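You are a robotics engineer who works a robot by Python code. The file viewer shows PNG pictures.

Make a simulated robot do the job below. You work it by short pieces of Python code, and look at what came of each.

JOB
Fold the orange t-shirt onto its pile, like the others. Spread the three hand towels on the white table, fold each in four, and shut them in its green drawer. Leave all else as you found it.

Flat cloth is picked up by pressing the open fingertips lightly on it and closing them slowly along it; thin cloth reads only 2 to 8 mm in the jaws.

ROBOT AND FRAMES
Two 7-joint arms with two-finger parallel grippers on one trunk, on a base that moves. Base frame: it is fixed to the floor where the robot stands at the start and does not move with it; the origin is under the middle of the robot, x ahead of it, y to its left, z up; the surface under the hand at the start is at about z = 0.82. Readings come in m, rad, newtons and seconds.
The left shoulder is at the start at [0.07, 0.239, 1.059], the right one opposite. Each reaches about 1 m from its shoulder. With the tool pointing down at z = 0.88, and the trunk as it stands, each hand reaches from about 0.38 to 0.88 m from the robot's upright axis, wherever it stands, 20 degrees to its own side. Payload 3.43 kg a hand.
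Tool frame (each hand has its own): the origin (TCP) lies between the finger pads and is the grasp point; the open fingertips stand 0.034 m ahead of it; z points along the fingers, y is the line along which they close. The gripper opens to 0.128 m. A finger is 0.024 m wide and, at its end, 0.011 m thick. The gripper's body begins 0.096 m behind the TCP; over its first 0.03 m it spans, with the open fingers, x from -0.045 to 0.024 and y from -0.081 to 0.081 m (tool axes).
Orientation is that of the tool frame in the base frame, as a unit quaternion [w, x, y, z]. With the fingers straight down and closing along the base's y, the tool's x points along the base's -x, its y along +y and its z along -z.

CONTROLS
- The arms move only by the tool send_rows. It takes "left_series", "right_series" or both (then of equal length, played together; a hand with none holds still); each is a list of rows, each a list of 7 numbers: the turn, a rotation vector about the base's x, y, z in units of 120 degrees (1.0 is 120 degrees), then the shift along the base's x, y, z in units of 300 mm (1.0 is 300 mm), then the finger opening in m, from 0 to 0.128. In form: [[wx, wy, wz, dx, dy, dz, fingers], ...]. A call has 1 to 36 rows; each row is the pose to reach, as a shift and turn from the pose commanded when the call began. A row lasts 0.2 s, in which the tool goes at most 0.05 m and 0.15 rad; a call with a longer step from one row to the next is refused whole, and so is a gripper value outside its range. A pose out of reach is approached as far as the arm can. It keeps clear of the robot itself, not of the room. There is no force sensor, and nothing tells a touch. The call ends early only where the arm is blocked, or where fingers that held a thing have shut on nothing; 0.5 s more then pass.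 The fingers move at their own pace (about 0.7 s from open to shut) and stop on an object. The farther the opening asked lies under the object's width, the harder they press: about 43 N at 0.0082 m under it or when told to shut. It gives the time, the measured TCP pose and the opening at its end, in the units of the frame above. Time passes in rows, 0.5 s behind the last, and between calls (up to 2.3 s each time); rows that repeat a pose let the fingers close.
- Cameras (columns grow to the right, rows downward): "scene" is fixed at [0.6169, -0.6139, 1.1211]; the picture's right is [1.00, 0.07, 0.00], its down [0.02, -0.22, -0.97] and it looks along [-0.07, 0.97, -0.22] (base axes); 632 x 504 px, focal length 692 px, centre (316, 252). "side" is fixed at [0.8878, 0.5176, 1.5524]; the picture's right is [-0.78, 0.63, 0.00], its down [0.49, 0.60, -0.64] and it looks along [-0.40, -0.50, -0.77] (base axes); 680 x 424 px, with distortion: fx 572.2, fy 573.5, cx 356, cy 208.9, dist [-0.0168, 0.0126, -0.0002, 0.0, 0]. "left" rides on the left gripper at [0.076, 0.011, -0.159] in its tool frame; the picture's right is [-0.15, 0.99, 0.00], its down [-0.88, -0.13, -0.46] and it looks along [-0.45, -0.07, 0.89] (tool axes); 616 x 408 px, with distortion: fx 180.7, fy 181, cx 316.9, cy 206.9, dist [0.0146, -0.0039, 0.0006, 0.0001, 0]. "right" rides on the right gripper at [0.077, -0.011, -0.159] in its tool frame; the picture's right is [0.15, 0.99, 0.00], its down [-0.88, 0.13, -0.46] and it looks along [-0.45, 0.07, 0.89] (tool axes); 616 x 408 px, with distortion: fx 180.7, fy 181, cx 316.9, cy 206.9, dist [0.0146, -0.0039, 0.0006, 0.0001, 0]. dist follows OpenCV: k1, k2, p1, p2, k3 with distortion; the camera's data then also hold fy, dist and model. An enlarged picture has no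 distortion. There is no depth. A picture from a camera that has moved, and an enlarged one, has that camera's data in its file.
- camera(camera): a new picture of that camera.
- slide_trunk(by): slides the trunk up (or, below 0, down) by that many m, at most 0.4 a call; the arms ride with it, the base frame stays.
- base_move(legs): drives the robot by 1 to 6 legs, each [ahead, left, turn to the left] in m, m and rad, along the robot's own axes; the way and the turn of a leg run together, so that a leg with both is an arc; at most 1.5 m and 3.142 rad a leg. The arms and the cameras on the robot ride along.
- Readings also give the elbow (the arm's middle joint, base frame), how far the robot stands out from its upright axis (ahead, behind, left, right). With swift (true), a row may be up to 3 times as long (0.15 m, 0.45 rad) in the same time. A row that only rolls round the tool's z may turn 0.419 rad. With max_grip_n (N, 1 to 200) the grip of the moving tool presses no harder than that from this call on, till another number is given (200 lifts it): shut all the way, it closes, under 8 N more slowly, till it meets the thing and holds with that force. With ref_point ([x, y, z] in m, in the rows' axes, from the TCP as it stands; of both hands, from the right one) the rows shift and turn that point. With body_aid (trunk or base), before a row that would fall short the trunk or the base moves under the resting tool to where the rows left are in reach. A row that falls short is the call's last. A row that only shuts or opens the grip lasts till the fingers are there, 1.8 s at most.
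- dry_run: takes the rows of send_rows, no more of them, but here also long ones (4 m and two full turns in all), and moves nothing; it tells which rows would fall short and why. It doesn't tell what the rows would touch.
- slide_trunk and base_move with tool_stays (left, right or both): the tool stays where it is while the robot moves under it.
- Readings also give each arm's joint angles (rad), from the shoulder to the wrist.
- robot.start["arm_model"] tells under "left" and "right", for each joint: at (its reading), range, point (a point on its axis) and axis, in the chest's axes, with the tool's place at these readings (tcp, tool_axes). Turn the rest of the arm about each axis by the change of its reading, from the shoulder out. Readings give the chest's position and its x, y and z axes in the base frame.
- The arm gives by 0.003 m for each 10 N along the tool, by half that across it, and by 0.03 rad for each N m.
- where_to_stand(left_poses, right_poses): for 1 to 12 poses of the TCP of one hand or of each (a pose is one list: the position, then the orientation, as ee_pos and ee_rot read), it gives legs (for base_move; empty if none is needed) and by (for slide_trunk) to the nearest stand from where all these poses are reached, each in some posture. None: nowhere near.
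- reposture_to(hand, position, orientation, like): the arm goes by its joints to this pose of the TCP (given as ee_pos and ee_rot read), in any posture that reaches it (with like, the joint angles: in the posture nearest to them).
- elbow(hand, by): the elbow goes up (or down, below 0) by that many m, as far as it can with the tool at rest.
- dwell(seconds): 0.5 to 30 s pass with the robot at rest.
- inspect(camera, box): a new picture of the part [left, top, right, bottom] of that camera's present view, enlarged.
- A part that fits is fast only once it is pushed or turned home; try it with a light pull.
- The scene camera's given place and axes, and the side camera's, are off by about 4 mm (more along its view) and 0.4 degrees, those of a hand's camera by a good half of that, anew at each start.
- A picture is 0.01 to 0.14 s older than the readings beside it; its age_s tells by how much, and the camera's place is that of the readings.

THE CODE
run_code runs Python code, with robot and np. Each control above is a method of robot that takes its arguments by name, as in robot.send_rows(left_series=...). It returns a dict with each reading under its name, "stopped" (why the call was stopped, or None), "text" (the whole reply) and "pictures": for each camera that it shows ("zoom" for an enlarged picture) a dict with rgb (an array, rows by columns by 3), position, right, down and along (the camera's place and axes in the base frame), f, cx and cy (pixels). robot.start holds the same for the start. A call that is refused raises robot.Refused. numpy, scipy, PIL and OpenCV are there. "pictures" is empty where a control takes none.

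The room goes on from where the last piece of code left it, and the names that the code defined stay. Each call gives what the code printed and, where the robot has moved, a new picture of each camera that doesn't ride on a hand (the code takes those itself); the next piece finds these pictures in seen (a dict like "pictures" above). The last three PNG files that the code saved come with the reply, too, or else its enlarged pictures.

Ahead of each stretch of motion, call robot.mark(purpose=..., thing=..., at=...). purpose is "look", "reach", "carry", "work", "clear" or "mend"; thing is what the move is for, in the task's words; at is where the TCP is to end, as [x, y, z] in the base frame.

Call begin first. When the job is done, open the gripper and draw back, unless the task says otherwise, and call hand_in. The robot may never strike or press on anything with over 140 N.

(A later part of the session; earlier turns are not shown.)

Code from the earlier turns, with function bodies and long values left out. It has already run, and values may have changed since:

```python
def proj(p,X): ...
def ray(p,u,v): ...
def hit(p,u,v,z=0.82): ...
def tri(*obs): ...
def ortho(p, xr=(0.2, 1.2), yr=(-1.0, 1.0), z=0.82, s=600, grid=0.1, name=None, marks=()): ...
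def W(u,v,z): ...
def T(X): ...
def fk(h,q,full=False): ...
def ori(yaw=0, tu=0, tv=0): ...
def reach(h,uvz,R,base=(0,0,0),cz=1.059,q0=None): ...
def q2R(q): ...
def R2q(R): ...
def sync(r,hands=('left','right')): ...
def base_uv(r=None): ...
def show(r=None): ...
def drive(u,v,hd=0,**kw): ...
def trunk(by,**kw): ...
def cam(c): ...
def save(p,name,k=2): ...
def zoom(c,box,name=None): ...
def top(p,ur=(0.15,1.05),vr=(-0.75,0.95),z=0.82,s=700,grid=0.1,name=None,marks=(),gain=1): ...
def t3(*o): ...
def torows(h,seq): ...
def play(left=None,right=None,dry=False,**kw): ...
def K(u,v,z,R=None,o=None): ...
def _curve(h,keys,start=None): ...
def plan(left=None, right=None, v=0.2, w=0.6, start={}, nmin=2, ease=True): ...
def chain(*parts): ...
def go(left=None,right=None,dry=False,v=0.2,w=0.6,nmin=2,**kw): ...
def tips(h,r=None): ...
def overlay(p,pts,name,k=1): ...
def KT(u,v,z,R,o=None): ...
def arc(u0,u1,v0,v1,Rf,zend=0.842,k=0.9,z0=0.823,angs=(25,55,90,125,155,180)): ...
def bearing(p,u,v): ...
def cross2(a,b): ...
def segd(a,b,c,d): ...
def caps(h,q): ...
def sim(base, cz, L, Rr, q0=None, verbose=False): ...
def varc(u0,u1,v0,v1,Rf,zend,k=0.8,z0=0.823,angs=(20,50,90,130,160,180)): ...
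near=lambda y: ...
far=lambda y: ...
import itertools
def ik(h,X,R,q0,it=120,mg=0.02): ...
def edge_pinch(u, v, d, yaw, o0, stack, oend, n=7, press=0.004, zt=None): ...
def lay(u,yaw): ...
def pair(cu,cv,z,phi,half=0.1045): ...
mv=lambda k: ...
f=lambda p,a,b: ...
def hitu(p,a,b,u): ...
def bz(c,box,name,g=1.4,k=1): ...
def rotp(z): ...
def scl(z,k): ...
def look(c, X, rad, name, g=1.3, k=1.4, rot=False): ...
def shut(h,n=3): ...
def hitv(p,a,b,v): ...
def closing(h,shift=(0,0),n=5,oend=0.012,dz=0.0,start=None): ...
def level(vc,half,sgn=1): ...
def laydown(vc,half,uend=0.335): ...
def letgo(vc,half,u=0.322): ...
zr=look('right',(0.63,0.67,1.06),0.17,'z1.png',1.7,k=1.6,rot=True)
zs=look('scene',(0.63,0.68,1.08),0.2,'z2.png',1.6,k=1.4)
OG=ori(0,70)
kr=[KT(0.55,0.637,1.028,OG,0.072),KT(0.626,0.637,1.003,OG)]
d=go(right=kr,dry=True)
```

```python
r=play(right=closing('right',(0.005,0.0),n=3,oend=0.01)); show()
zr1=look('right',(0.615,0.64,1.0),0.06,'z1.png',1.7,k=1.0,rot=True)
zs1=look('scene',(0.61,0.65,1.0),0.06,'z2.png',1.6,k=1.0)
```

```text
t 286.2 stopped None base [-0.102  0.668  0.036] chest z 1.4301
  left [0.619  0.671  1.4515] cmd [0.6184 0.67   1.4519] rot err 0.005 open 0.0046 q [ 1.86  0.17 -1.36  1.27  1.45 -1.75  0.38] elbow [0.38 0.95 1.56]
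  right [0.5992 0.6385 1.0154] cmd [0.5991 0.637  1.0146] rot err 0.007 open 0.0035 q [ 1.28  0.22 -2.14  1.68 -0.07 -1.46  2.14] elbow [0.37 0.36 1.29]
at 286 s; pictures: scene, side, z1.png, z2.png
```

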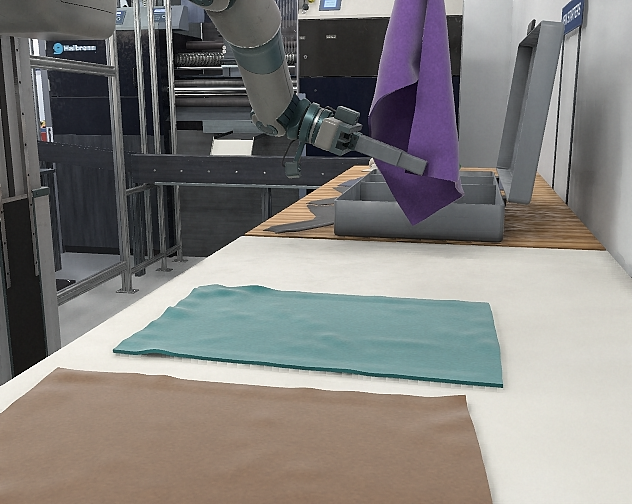

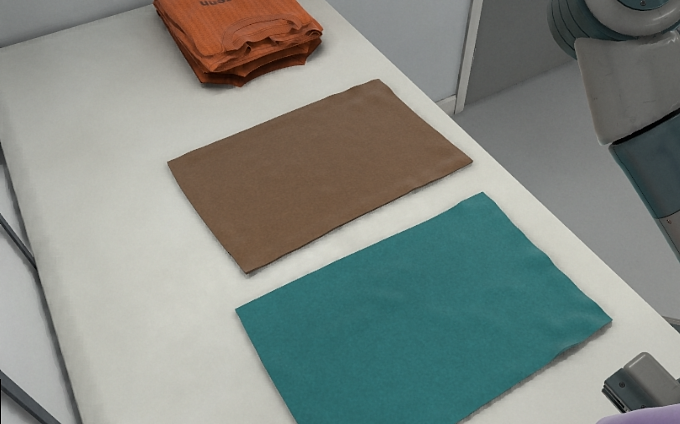

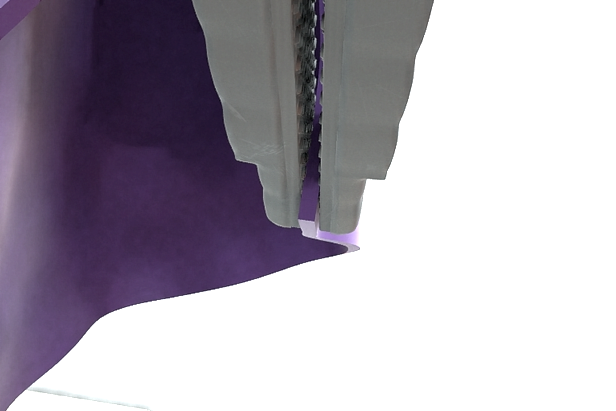

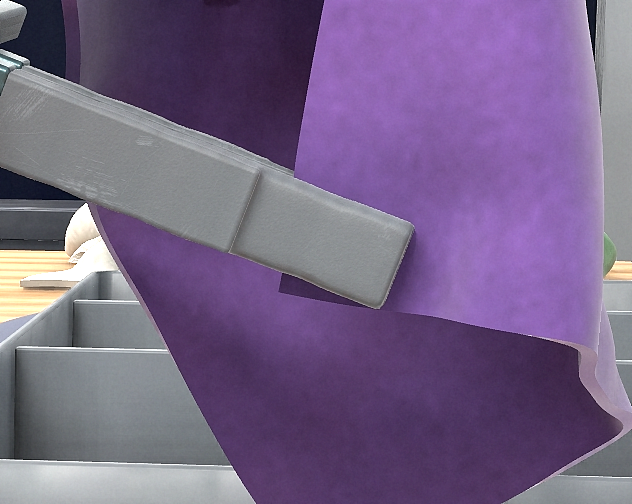

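```python
def sidelay(uL,uR,tv,yl=-100,yr=80):
    pts=[(0.78,1.125),(0.885,1.115),(0.865,1.085),(0.79,1.035),(0.70,0.95),(0.63,0.872),(0.595,0.836)]
    return [KT(uL,v,z,ori(yl,0,tv)) for v,z in pts],[KT(uR,v,z,ori(yr,0,tv)) for v,z in pts]
q0={'left':[1.5,0.4,-1.7,1.8,1.3,-1.4,-0.9],'right':[1.5,0.3,-1.9,1.3,1.2,-1.3,0.0]}
res=[]
for tv in (15,30):
    kl,kr=sidelay(0.305,0.705,tv); kl=[kl[i] for i in (1,4,6)]; kr=[kr[i] for i in (1,4,6)]
    for u,v,hd,cz in itertools.product((-0.12,-0.06,0.0),(0.35,0.45,0.55,0.65),(0,15,30,45),(1.28,1.43)):
        w=sim((u,v,hd),cz,kl,kr,q0)[0]; res.append(((tv,u,v,hd,cz),w))
ok=[x for x in res if x[1]['err']<0.002]
for x in sorted(ok,key=lambda x:-min(x[1]['gap']*5,x[1]['q4lo']-0.3,2.5-x[1]['q4hi'],2-x[1]['q6']))[:14]: print(x)
print(len(ok))
```

```text
((15, -0.06, 0.45, 45, 1.43), {'err': 0.0, 'gap': 0.218, 'chest': 0.194, 'vmin': 0.219, 'umax': 0.801, 'q4lo': 0.75, 'q4hi': 1.869, 'q6': 1.583, 'q7': 0.941})
((15, 0.0, 0.45, 45, 1.43), {'err': 0.0, 'gap': 0.218, 'chest': 0.163, 'vmin': 0.199, 'umax': 0.801, 'q4lo': 1.069, 'q4hi': 2.062, 'q6': 1.6, 'q7': 0.853})
((15, 0.0, 0.55, 45, 1.43), {'err': 0.0, 'gap': 0.182, 'chest': 0.116, 'vmin': 0.224, 'umax': 0.801, 'q4lo': 1.415, 'q4hi': 2.136, 'q6': 1.662, 'q7': 0.592})
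((15, -0.06, 0.55, 30, 1.43), {'err': 0.0, 'gap': 0.186, 'chest': 0.179, 'vmin': 0.243, 'umax': 0.801, 'q4lo': 0.75, 'q4hi': 2.142, 'q6': 1.666, 'q7': 0.567})
((15, -0.06, 0.45, 45, 1.28), {'err': 0.0, 'gap': 0.16, 'chest': 0.16, 'vmin': 0.172, 'umax': 0.801, 'q4lo': 0.709, 'q4hi': 1.936, 'q6': 1.722, 'q7': 1.007})
((15, 0.0, 0.45, 45, 1.28), {'err': 0.0, 'gap': 0.159, 'chest': 0.105, 'vmin': 0.154, 'umax': 0.801, 'q4lo': 1.041, 'q4hi': 2.134, 'q6': 1.729, 'q7': 0.922})
((15, -0.06, 0.55, 45, 1.43), {'err': 0.0, 'gap': 0.179, 'chest': 0.152, 'vmin': 0.244, 'umax': 0.801, 'q4lo': 1.176, 'q4hi': 1.938, 'q6': 1.736, 'q7': 0.709})
((30, 0.0, 0.35, 45, 1.43), {'err': 0.0, 'gap': 0.218, 'chest': 0.191, 'vmin': 0.13, 'umax': 0.801, 'q4lo': 0.881, 'q4hi': 2.007, 'q6': 1.74, 'q7': 0.917})
((30, -0.06, 0.45, 45, 1.43), {'err': 0.0, 'gap': 0.204, 'chest': 0.173, 'vmin': 0.171, 'umax': 0.801, 'q4lo': 1.039, 'q4hi': 1.909, 'q6': 1.766, 'q7': 0.769})
((15, -0.06, 0.55, 30, 1.28), {'err': 0.0, 'gap': 0.13, 'chest': 0.147, 'vmin': 0.194, 'umax': 0.801, 'q4lo': 0.709, 'q4hi': 2.12, 'q6': 1.782, 'q7': 0.588})
((30, 0.0, 0.45, 45, 1.43), {'err': 0.0, 'gap': 0.216, 'chest': 0.139, 'vmin': 0.151, 'umax': 0.801, 'q4lo': 1.296, 'q4hi': 2.104, 'q6': 1.794, 'q7': 0.662})
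((15, 0.0, 0.45, 30, 1.43), {'err': 0.0, 'gap': 0.217, 'chest': 0.175, 'vmin': 0.196, 'umax': 0.801, 'q4lo': 0.504, 'q4hi': 2.267, 'q6': 1.635, 'q7': 0.703})
((15, -0.06, 0.65, 15, 1.28), {'err': 0.0, 'gap': 0.09, 'chest': 0.127, 'vmin': 0.24, 'umax': 0.801, 'q4lo': 0.612, 'q4hi': 2.291, 'q6': 1.801, 'q7': 0.623})
((15, 0.0, 0.55, 30, 1.28), {'err': 0.0, 'gap': 0.131, 'chest': 0.096, 'vmin': 0.167, 'umax': 0.801, 'q4lo': 1.062, 'q4hi': 2.303, 'q6': 1.779, 'q7': 0.467})
40
at 286 s; pictures: none, as the robot has not moved
```

```python
def oriD(yaw,t,dirdeg): return ori(yaw,t*np.cos(np.radians(dirdeg)),t*np.sin(np.radians(dirdeg)))
kl=[];kr=[]
for a,c,dd,half,yl,tl,dl,yr,tr,dr in [(28,(0.61,0.60,1.215),-75,0.203,-75,20,10,8,58,8),(60,(0.56,0.53,1.195),-58,0.199,-115,23,30,22,40,28),(90,(0.522,0.482,1.165),-45,0.197,-145,25,45,35,25,45)]:
    e=np.array([np.cos(np.radians(dd))*np.sin(np.radians(a)),np.sin(np.radians(dd))*np.sin(np.radians(a)),-np.cos(np.radians(a))])*half
    kl.append(KT(*(np.array(c)-e),oriD(yl,tl,dl))); kr.append(KT(*(np.array(c)+e),oriD(yr,tr,dr)))
s=plan(left=kl,right=kr,v=0.14)
tp=lambda k:k[0]+k[1][:,2]*0.034
print([round(float(np.linalg.norm(tp(a)-tp(b))),3) for a,b in zip(s['left'],s['right'])])
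print(sim(base_uv(),1.43,s['left'][::3],s['right'][::3])[0])
d=play(**s,dry=True)
if 'every row' in d['text']:
    robot.mark(purpose='work',thing='purple hand towel',at=kr[-1][0].tolist())
    r=play(**s); show()
```

```text
[0.417, 0.415, 0.412, 0.41, 0.408, 0.406, 0.404, 0.402, 0.4, 0.399, 0.399, 0.399, 0.397, 0.396, 0.395, 0.394, 0.394, 0.394, 0.394]
{'err': 0.0, 'gap': 0.194, 'chest': 0.217, 'vmin': 0.076, 'umax': 0.695, 'q4lo': 1.228, 'q4hi': 1.937, 'q6': 1.835, 'q7': 2.136}
every row is in reach
t 291.4 stopped None base [-0.102  0.668  0.036] chest z 1.4305
  left [0.3724 0.6127 1.1961] cmd [0.3725 0.6111 1.1958] rot err 0.002 open 0.0046 q [ 1.74 -0.04 -1.78  1.95  1.48 -1.72 -0.56] elbow [0.39 0.86 1.5 ]
  right [0.6514 0.3343 1.1956] cmd [0.6511 0.3325 1.1958] rot err 0.006 open 0.0035 q [ 1.85  0.81 -2.11  1.41  1.98 -0.86 -0.18] elbow [0.27 0.14 1.5 ]
at 292 s; pictures: scene, side
```

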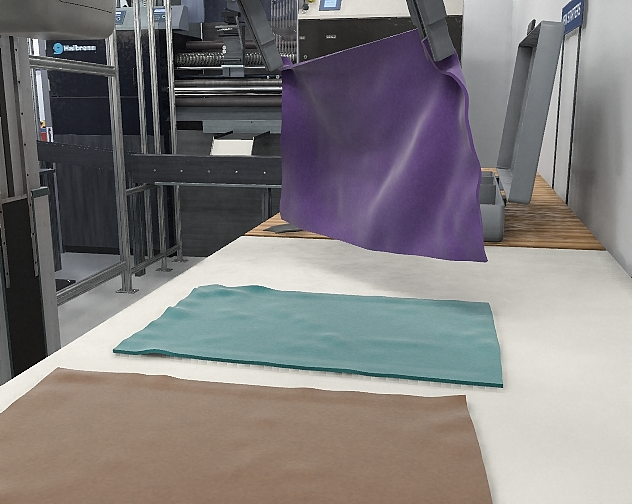

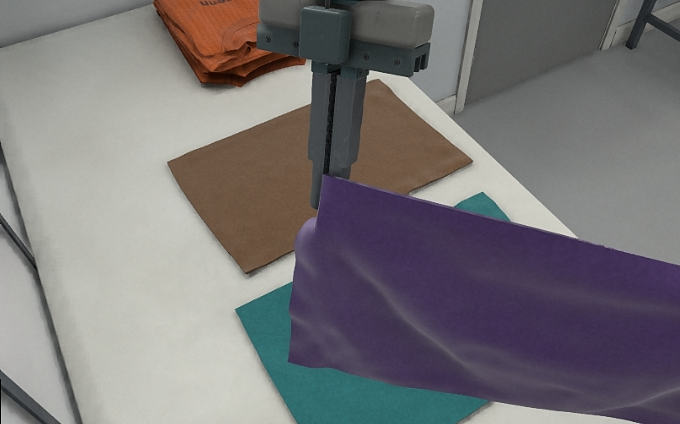

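```python
r=drive(-0.07,0.47,45); show()
sc=cam('scene'); print([hitv(sc,*q,0.79) for q in []])
pts=[(0.84,1.135,25),(0.875,1.105,27),(0.85,1.075,30),(0.785,1.03,32),(0.70,0.95,35),(0.632,0.872,37),(0.598,0.836,38)]
kl=[KT(0.308,v,z,ori(-100,0,t)) for v,z,t in pts]; kr=[KT(0.702,v,z,ori(80,0,t)) for v,z,t in pts]
s=chain(dict(left=kl[:2],right=kr[:2],v=0.13),dict(left=kl[2:],right=kr[2:],v=0.14))
d=play(**s,dry=True)
save(cam('left'),'l.png',1.2)
```

```text
t 297.1 stopped None base [-0.074  0.466 44.898] chest z 1.4305
  left [0.3038 0.7667 1.1957] cmd [0.3038 0.7667 1.1957] rot err 0.000 open 0.0046 q [ 1.74 -0.04 -1.78  1.95  1.48 -1.72 -0.56] elbow [0.14 0.95 1.5 ]
  right [0.6977 0.7687 1.1967] cmd [0.6977 0.7687 1.1967] rot err 0.000 open 0.0035 q [ 1.85  0.81 -2.11  1.41  1.97 -0.86 -0.17] elbow [0.57 0.36 1.5 ]
[]
left hand would fall short: row 18, 19, 20, 21, 22 (row 18: the arm would meet the robot's body; short by 0.026 m and 0.0 rad; no clear posture reaches the last pose from here; it does with the base -0.071 m ahead and -0.071 to the left; it does with the tool turned by [-0.14, -0.384, -0.314] rad about the base axes; with body_aid the robot looks for a place from which the rows are in reach)
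at 299 s; pictures: scene, side, l.png
```

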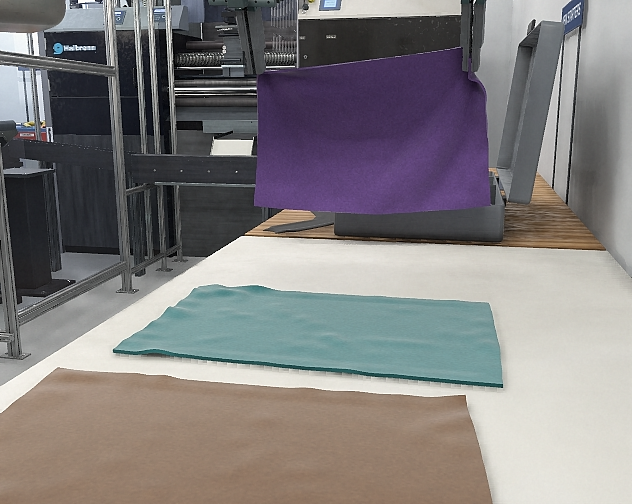

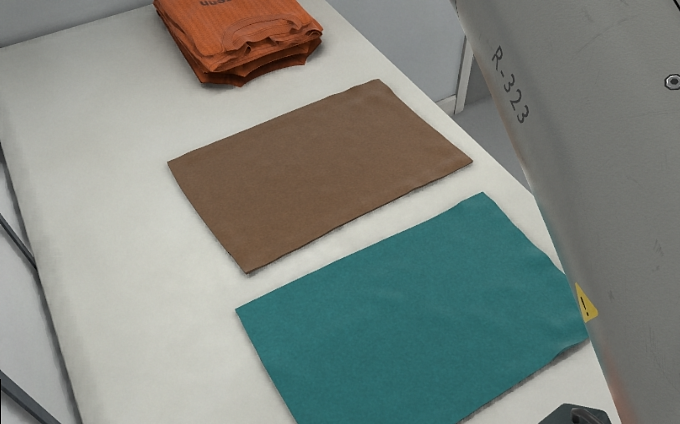

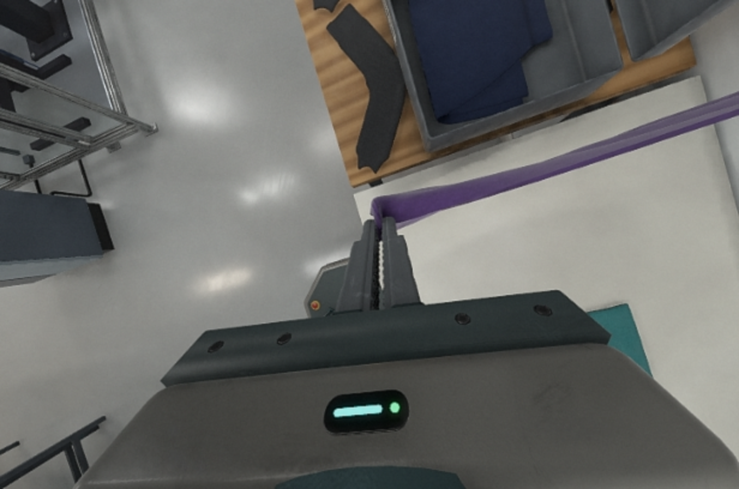

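```python
tl=[24,24,22,20,18,16,15]
kl=[KT(0.322,v,z,ori(-105,0,t2)) for (v,z,t),t2 in zip(pts,tl)]; kr=[KT(0.716,v,z,ori(80,0,t)) for v,z,t in pts]
s=chain(dict(left=kl[:2],right=kr[:2],v=0.13),dict(left=kl[2:],right=kr[2:],v=0.14))
d=play(**s,dry=True)
if 'every row' in d['text']:
    r=play(**s); show()
    save(cam('left'),'l.png',1.3); save(rotp(cam('right')),'r.png',1.3); bz('scene',[190,200,540,320],'z1.png',1.2,1.4)
```

```text
every row is in reach
t 306.6 stopped None base [-0.074  0.466 44.898] chest z 1.4301
  left [0.3222 0.5882 0.8693] cmd [0.322  0.5892 0.8688] rot err 0.003 open 0.0046 q [ 0.99 -0.31 -1.98  1.42  0.92 -1.55 -0.69] elbow [0.15 0.8  1.2 ]
  right [0.7152 0.5765 0.8632] cmd [0.716  0.5771 0.8628] rot err 0.004 open 0.0035 q [ 0.89  1.02 -1.6   1.14  2.39 -0.47 -1.19] elbow [0.53 0.24 1.27]
at 307 s; pictures: scene, side, l.png, r.png, z1.png
```

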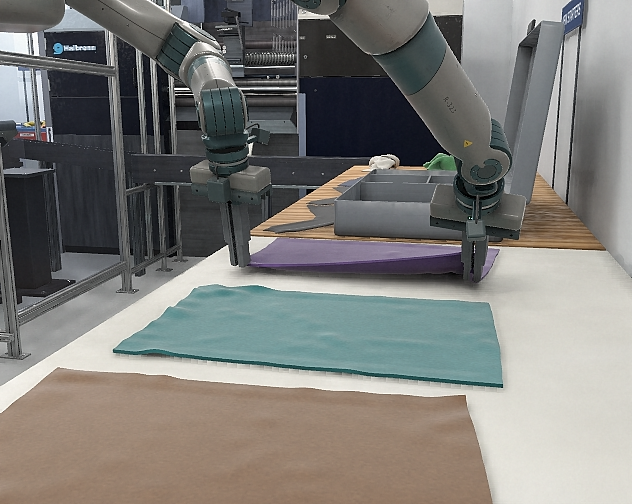

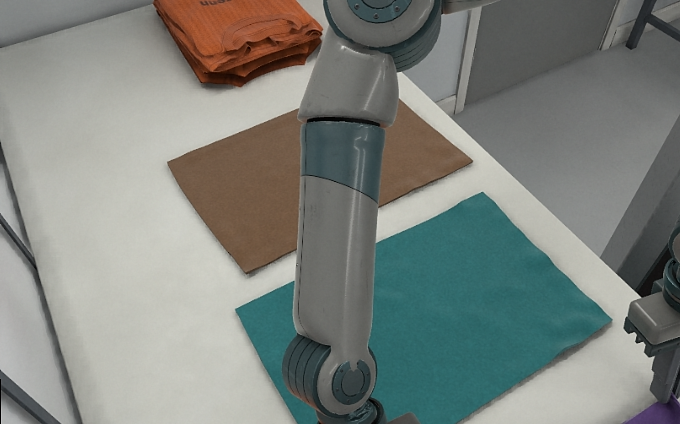

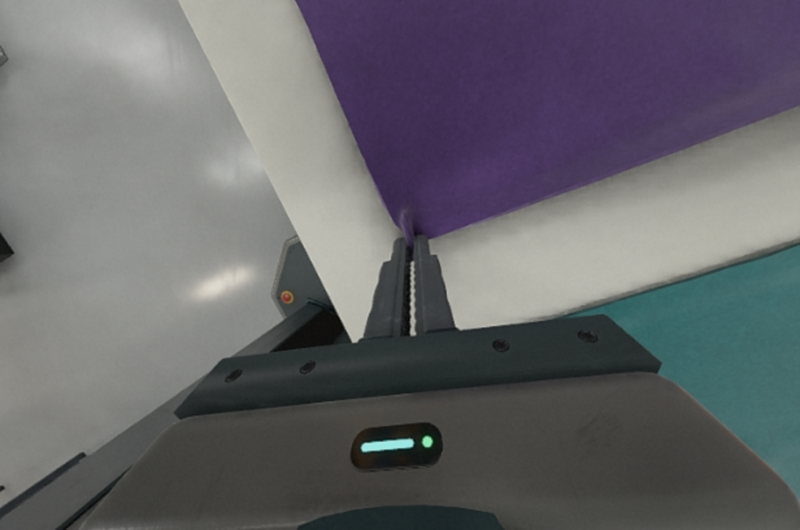

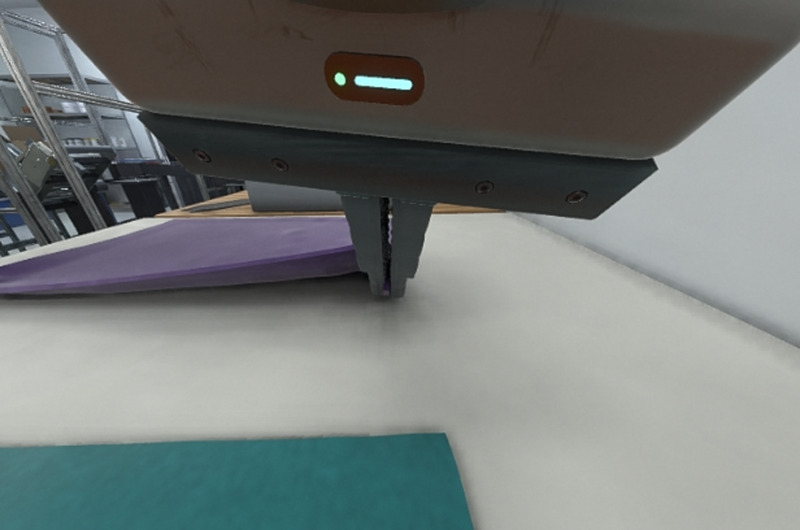

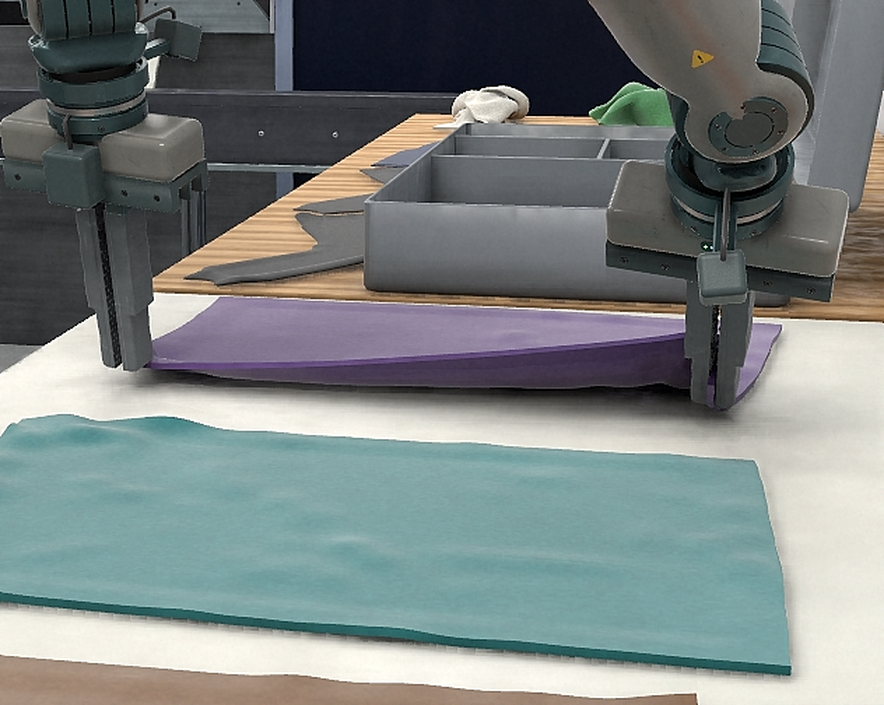

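```python
robot.mark(purpose='clear',thing='purple hand towel',at=W(0.51,0.56,0.98).tolist())
s=chain(dict(left=[KT(0.318,0.582,0.833,ori(-105,0,14))],right=[KT(0.716,0.582,0.836,ori(80,0,38))],v=0.06),
        dict(left=[KT(0.316,0.579,0.833,ori(-105,0,14),0.025)],right=[KT(0.718,0.578,0.836,ori(80,0,38),0.025)],nmin=2,ease=False),
        dict(left=[KT(0.305,0.548,0.855,ori(-102,0,8),0.03),KT(0.325,0.57,0.96,ori(-90,0,0),0.05)],right=[KT(0.732,0.54,0.85,ori(80,0,35),0.03),KT(0.70,0.57,0.96,ori(90,0,8),0.05)],v=0.13))
d=play(**s,dry=True)
if 'every row' in d['text']:
    r=play(**s); show()
    top(cam('left'),name='o1.png',vr=(0.45,0.95),ur=(0.2,0.85),s=1000,z=0.824,gain=1.2); top(cam('right'),name='o2.png',vr=(0.45,0.95),ur=(0.2,0.85),s=1000,z=0.824,gain=1.2); top(cam('scene'),name='o3.png',vr=(0.1,0.95),ur=(0.2,0.85),s=1000,z=0.820,gain=1.0)
```

```text
every row is in reach
t 310.7 stopped None base [-0.074  0.466 44.898] chest z 1.4298
  left [0.3254 0.5704 0.9938] cmd [0.325 0.57  0.994] rot err 0.003 open 0.0488 q [ 1.06 -0.2  -1.68  1.7   1.07 -1.63 -0.45] elbow [0.15 0.86 1.23]
  right [0.6987 0.5662 0.994 ] cmd [0.7    0.5653 0.9937] rot err 0.001 open 0.0485 q [ 1.53  1.04 -2.07  1.5   1.64 -0.9  -0.35] elbow [0.57 0.27 1.4 ]
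at 311 s; pictures: scene, side, o1.png, o2.png, o3.png
```

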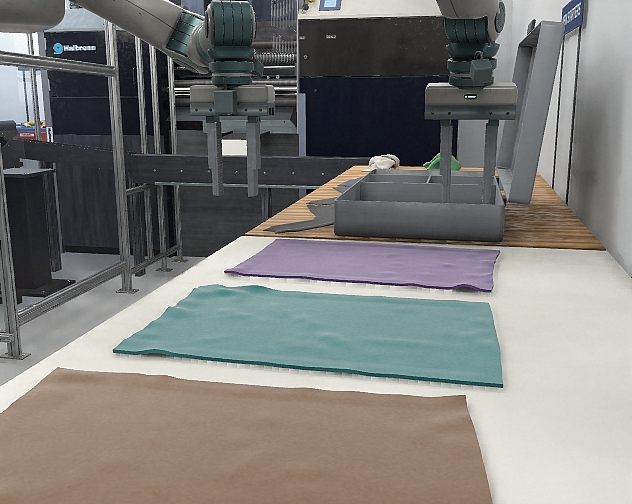

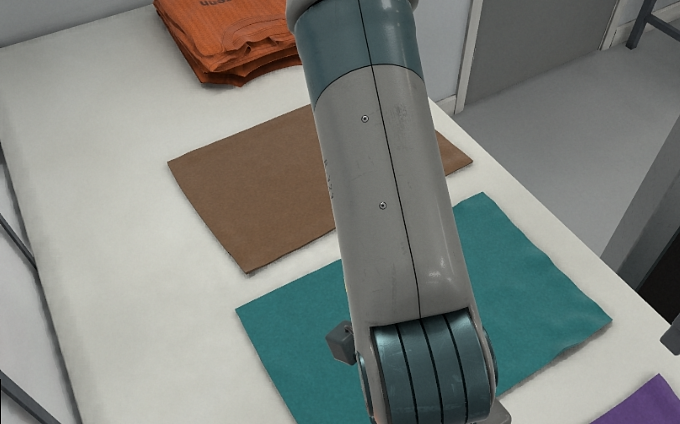

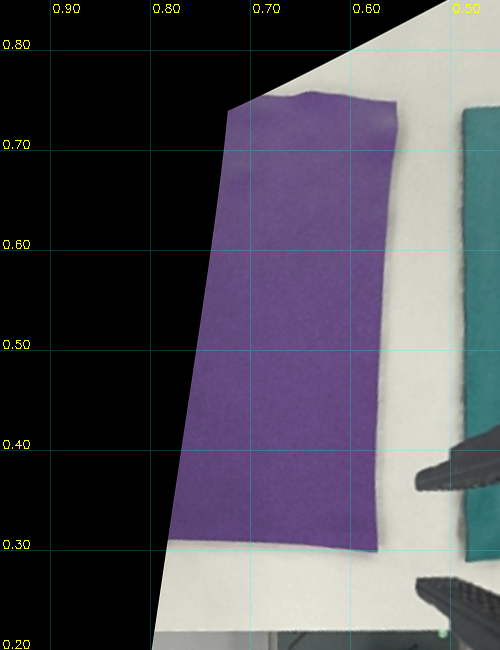

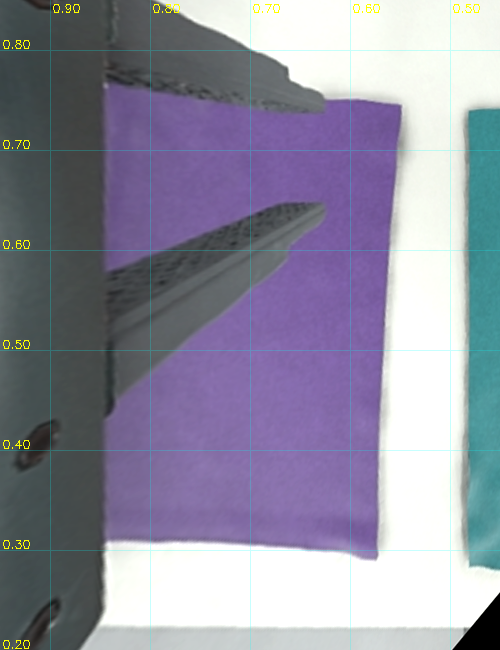

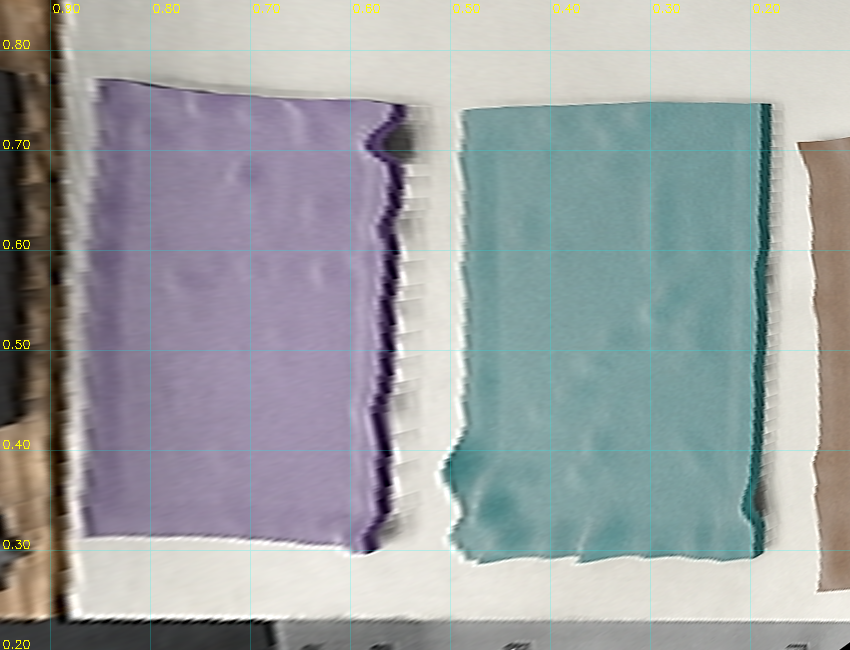

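```python
def garc(p0,p1,Rf,zend,k=0.9,z0=0.824,angs=(25,55,90,125,155,180)):
    p0=np.array(p0,float);p1=np.array(p1,float); r=np.linalg.norm(p1-p0)/2; out=[]
    for a in angs:
        f=a/180; g=(1-np.cos(np.radians(a)))/2; p=p0+(p1-p0)*g
        out.append(KT(p[0],p[1],z0+(zend-z0)*f+k*r*np.sin(np.radians(a)),Rf(f)))
    return out
G=0.032
aL,bL,cL=edge_pinch(0.324,0.573+G,(0,-1),-180,0.04,0.0025,0.005,n=5,press=0.0035)
aR,bR,cR=edge_pinch(0.722,0.553+G,(0,-1),0,0.04,0.0025,0.005,n=5,press=0.0035)
kl=garc((0.324,0.602),(0.339,0.818),lambda f:ori(-180,0,8-8*f),0.835); kr=garc((0.722,0.582),(0.742,0.804),lambda f:ori(0,14*f,8+8*f),0.838)
bl=[KT(0.339,0.885,0.831,ori(-180))]; br=[KT(0.742,0.875,0.838,ori(0,20,24))]
d=go(left=[aL,bL,cL[-1]]+kl+bl,right=[aR,bR,cR[-1]]+kr+br,dry=True)
```

```text
every row is in reach
at 311 s; pictures: scene, side
```

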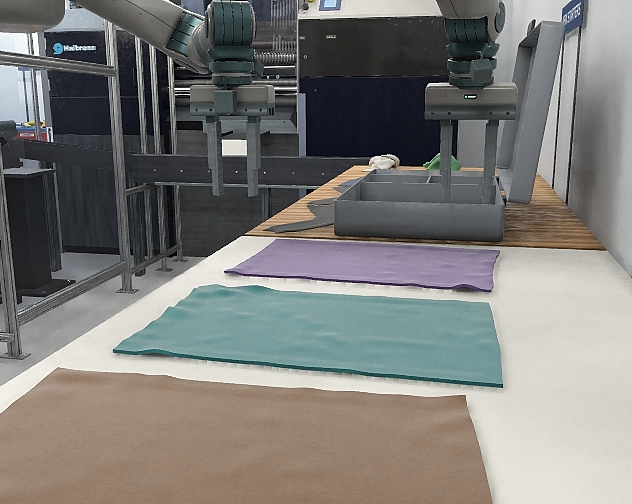

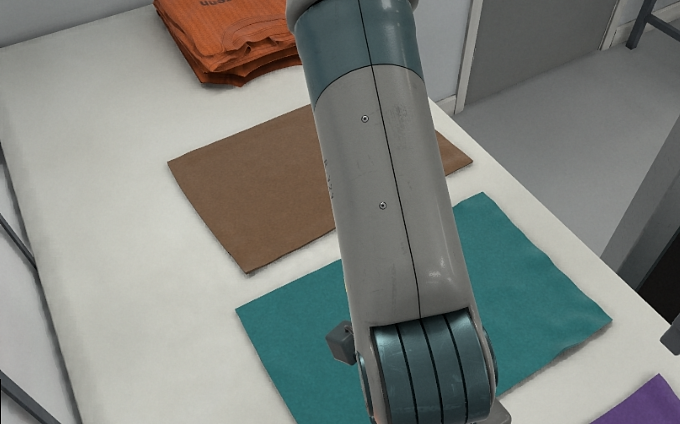

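```python
robot.mark(purpose='reach',thing='purple hand towel',at=bL[0].tolist())
s=chain(dict(left=[aL],right=[aR],v=0.18,w=0.7),dict(left=[bL],right=[bR],v=0.07))
r=play(**s); show()
look('left',(0.324,0.585,0.825),0.05,'z1.png',1.3,k=0.8); look('right',(0.722,0.565,0.825),0.05,'z2.png',1.3,k=0.8)
```

```text
t 314.5 stopped None base [-0.074  0.466 44.898] chest z 1.4314
  left [0.3237 0.5835 0.8557] cmd [0.324  0.5834 0.853 ] rot err 0.005 open 0.0398 q [ 1.06 -0.26 -2.04  1.43  1.07 -1.27 -2.02] elbow [0.16 0.84 1.22]
  right [0.721  0.5637 0.8559] cmd [0.722  0.5634 0.853 ] rot err 0.006 open 0.0394 q [ 1.26  0.82 -2.09  1.09  1.78 -0.76  1.03] elbow [0.56 0.35 1.32]
at 315 s; pictures: scene, side, z1.png, z2.png
```

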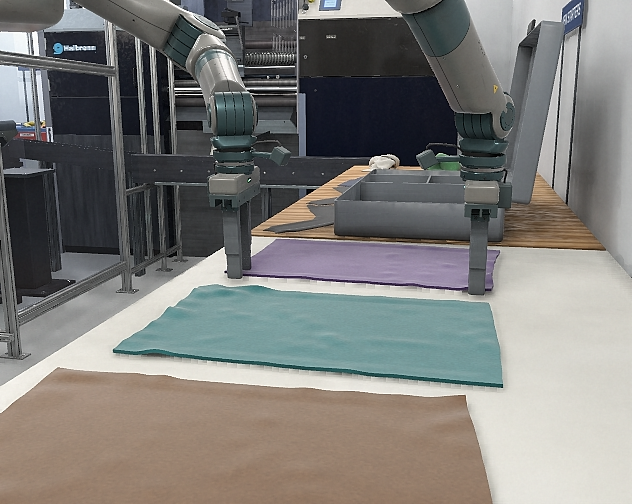

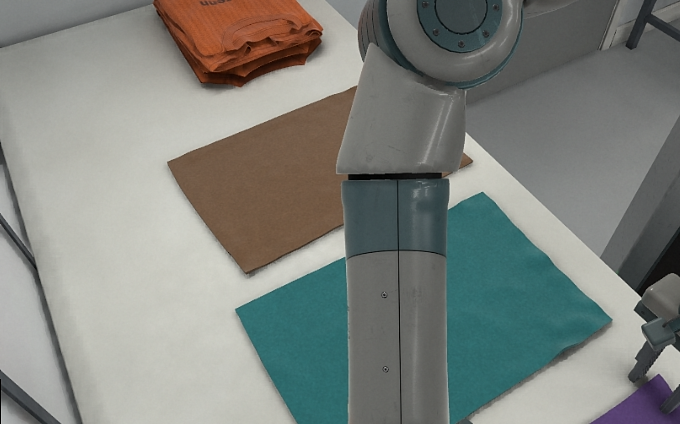

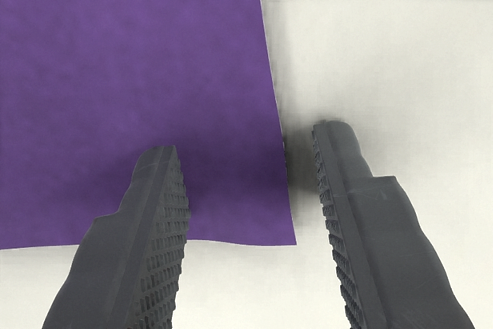

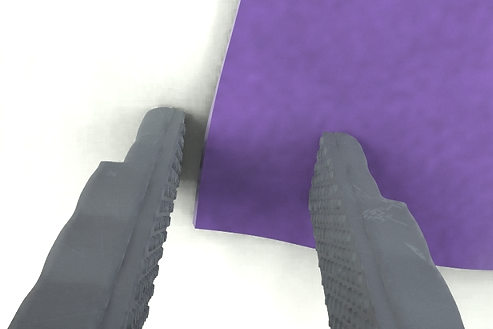

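```python
r=play(left=cL[:-1],right=cR[:-1]); show()
look('left',(0.324,0.6,0.83),0.05,'z1.png',1.3,k=0.8)
if min(r['left_opening'],r['right_opening'])>0.0015:
    robot.mark(purpose='work',thing='purple hand towel',at=kl[-1][0].tolist())
    r=go(left=kl,right=kr,v=0.15); show()
look('left',(0.345,0.82,0.83),0.08,'z2.png',1.3,k=1); look('right',(0.735,0.80,0.83),0.08,'z3.png',1.3,k=1)
```

```text
t 316.7 stopped None base [-0.074  0.466 44.898] chest z 1.4302
  left [0.3242 0.5977 0.856 ] cmd [0.324  0.5972 0.8538] rot err 0.005 open 0.0043 q [ 1.04 -0.27 -2.02  1.42  1.01 -1.38 -2.02] elbow [0.15 0.83 1.21]
  right [0.7217 0.5777 0.8559] cmd [0.722  0.5772 0.8538] rot err 0.004 open 0.0045 q [ 1.23  0.85 -2.03  1.1   1.82 -0.7   0.97] elbow [0.56 0.34 1.32]
t 320.5 stopped None base [-0.074  0.466 44.898] chest z 1.4307
  left [0.3393 0.8187 0.8689] cmd [0.339 0.818 0.869] rot err 0.002 open 0.0042 q [ 1.15  0.12 -1.87  1.4   1.18 -1.18 -2.5 ] elbow [0.07 0.97 1.25]
  right [0.7336 0.7944 0.8698] cmd [0.7339 0.7947 0.8697] rot err 0.006 open 0.0042 q [ 1.25  0.46 -2.06  0.82  1.62 -0.57  1.27] elbow [0.53 0.5  1.29]
at 321 s; pictures: scene, side, z1.png, z2.png, z3.png
```

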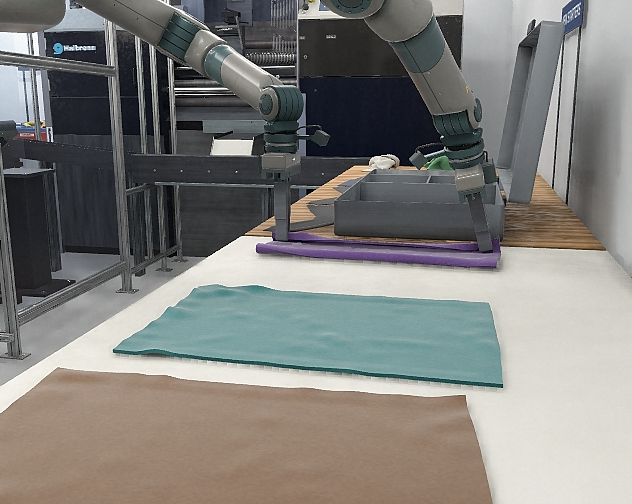

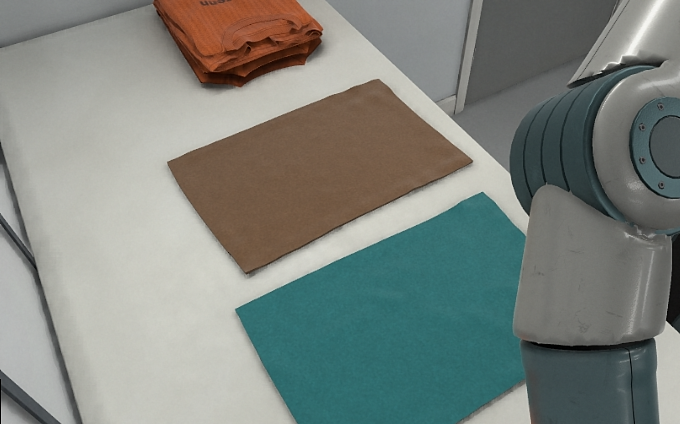

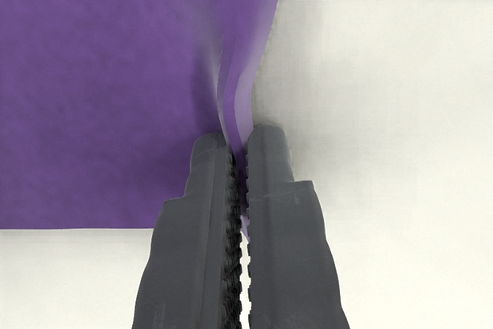

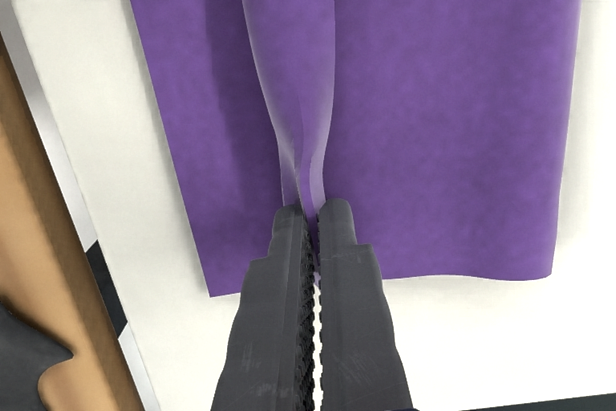

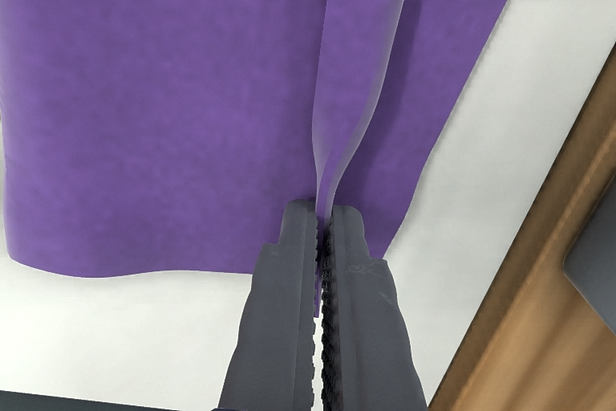

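```python
def tv_(c,vr,ur,name,z=0.826,s=2200,g=1.3): return top(cam(c),name=name,vr=vr,ur=ur,s=s,z=z,gain=g,grid=0.05)
tv_('left',(0.66,0.92),(0.27,0.5),'o1.png'); tv_('right',(0.64,0.90),(0.58,0.81),'o2.png'); bz('scene',[240,215,520,285],'z1.png',1.2,1.5)
```

```text
at 321 s; pictures: o1.png, o2.png, z1.png
```

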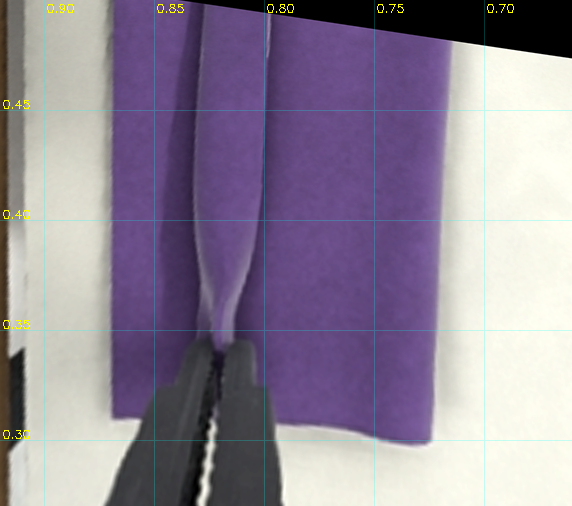

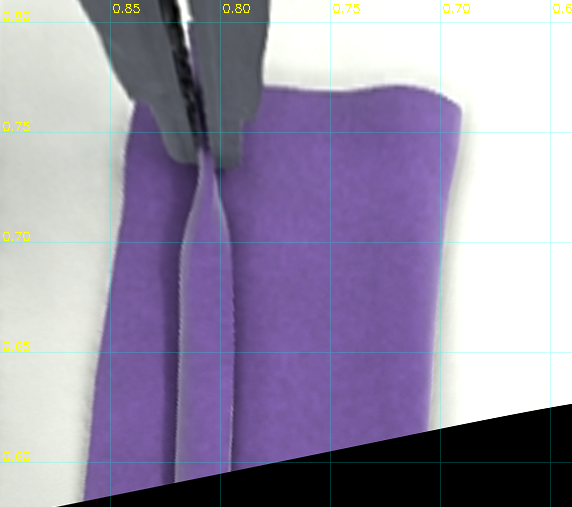

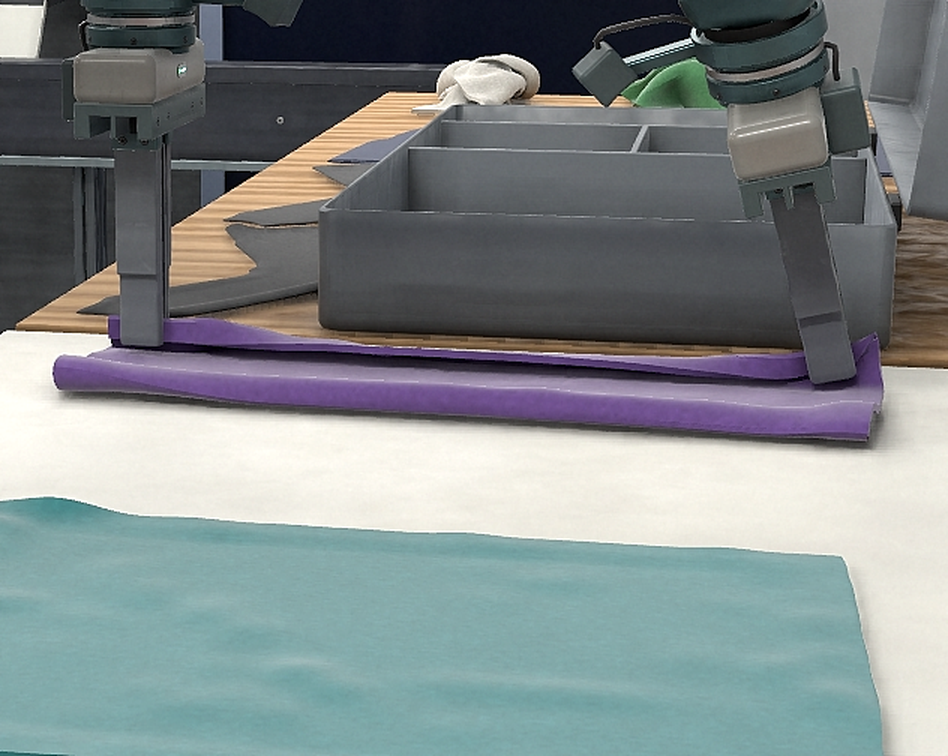

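```python
def KL(u,v,zlow,R,o):
    # tip centre over (u,v), with the lowest fingertip corner at zlow
    dz=0.012*abs(R[2,0])+(o/2+0.011)*abs(R[2,1]); return KT(u,v,zlow+dz,R,o)
OLm=ori(-180); o=0.034
s=chain(dict(left=[KL(0.339,0.816,0.8325,OLm,o)],right=[KL(0.742,0.803,0.832,ori(0,14,16),o)],nmin=2,ease=False),
        dict(left=[KL(0.339,0.835,0.8305,OLm,o),KL(0.339,0.885,0.8305,OLm,o),KL(0.34,0.88,0.92,OLm,o)],right=[KL(0.742,0.822,0.8305,ori(0,16,18),o),KL(0.742,0.865,0.8305,ori(0,20,22),o),KL(0.735,0.85,0.92,ori(0,20,18),o)],v=0.1))
d=play(**s,dry=True)
if 'every row' in d['text']:
    r=play(**s); show()
    tv_('left',(0.66,0.92),(0.27,0.6),'o1.png',s=1600); tv_('right',(0.64,0.90),(0.48,0.81),'o2.png',s=1600); bz('scene',[240,215,520,285],'z1.png',1.2,1.3)
```

```text
every row is in reach
t 324.3 stopped None base [-0.074  0.466 44.898] chest z 1.4298
  left [0.3403 0.8803 0.9542] cmd [0.34  0.88  0.954] rot err 0.003 open 0.0342 q [ 1.29  0.22 -1.82  1.5   1.3  -1.26 -2.57] elbow [0.05 1.02 1.31]
  right [0.7224 0.8392 0.9635] cmd [0.7236 0.8397 0.9628] rot err 0.004 open 0.0342 q [ 1.44  0.49 -2.12  1.09  1.3  -0.63  1.69] elbow [0.55 0.5  1.36]
at 324 s; pictures: scene, side, o1.png, o2.png, z1.png
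```

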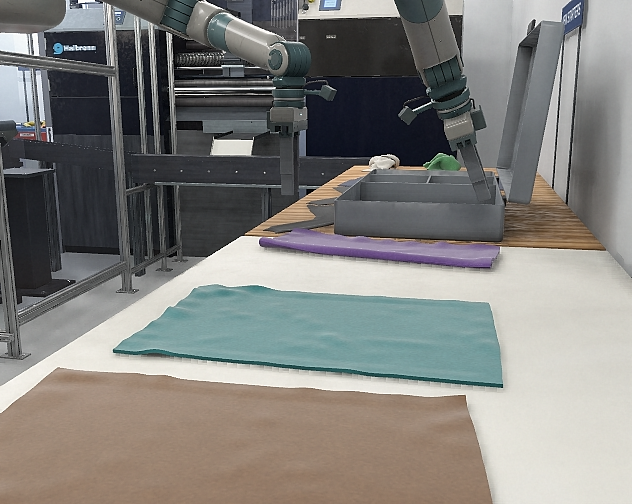

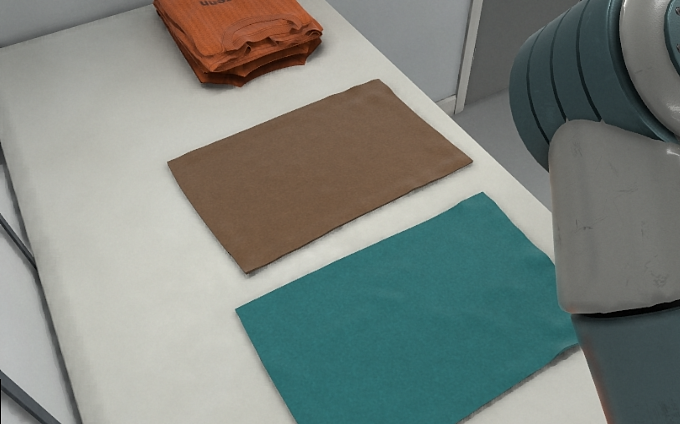

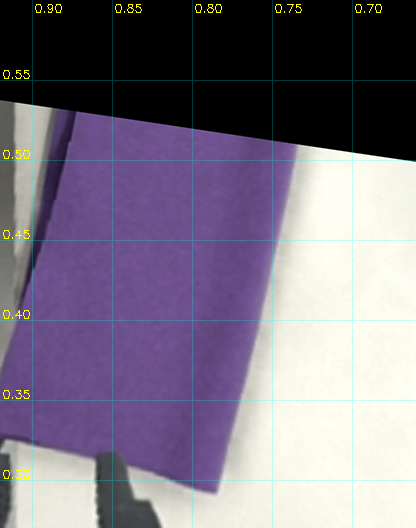

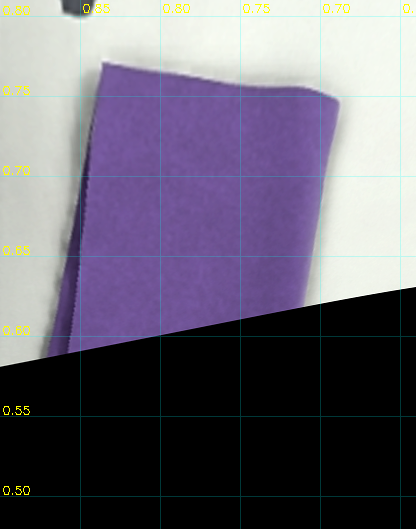

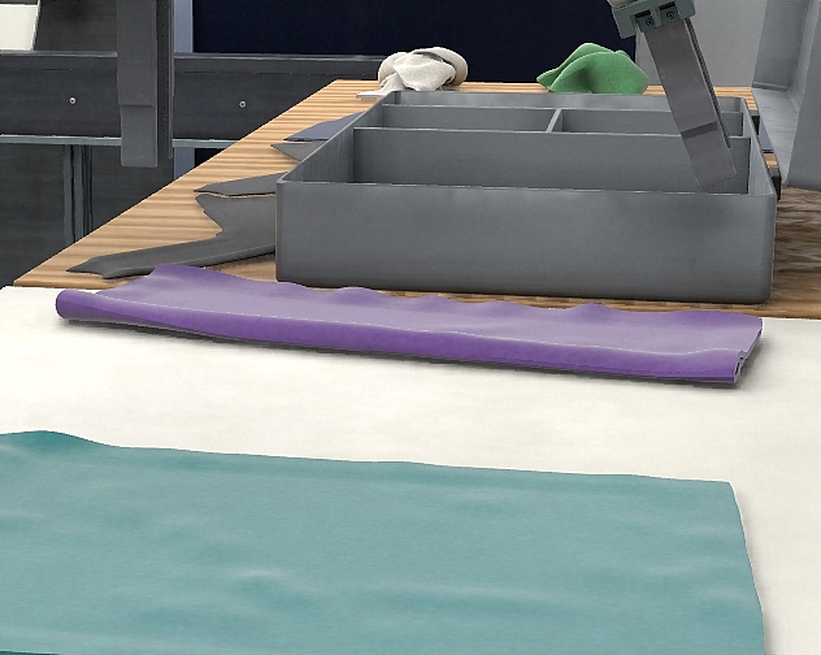

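```python
nd=np.array([0.968,-0.249]); e0=np.array([0.312,0.860]); G=0.036
pin=e0+G*nd
aR,bR,cR=edge_pinch(pin[0],pin[1],-nd,76,0.046,0.0045,0.008,n=5,press=0.0035)
fe=np.array([0.760,0.770])-(G+0.012)*np.array([0.988,-0.156])
kr=garc(pin-0.003*nd,fe,lambda f:ori(76+5*f,10-4*f,8*f),0.846,k=0.8,z0=0.826)
robot.mark(purpose='reach',thing='purple hand towel',at=bR[0].tolist())
park=K(0.12,0.98,1.05,ori(-150))
s=chain(dict(left=[K(0.2,0.95,1.02,ori(-165)),park],right=[K(0.42,0.84,0.94,ori(62,6,4),0.046),aR],v=0.2,w=0.7),dict(right=[bR],v=0.07))
s2=plan(right=[cR[-1]]+kr,start={'right':s['right'][-1]})
d=play(left=s['left'],right=s['right']+s2['right'],dry=True)
if 'every row' in d['text']:
    r=play(**s); show(); look('right',(0.325,0.855,0.825),0.07,'z1.png',1.3,k=1)
```

```text
every row is in reach
t 328.8 stopped None base [-0.074  0.466 44.898] chest z 1.4304
  left [0.1203 0.9798 1.0501] cmd [0.12 0.98 1.05] rot err 0.003 open 0.0342 q [ 1.41  0.83 -1.78  2.1   1.3  -1.34 -2.09] elbow [-0.18  1.11  1.37]
  right [0.319  0.8582 0.8575] cmd [0.322  0.8574 0.8541] rot err 0.011 open 0.0462 q [ 1.3   0.08 -2.16  1.41  1.29 -1.01  0.98] elbow [0.44 0.63 1.3 ]
at 329 s; pictures: scene, side, z1.png
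```

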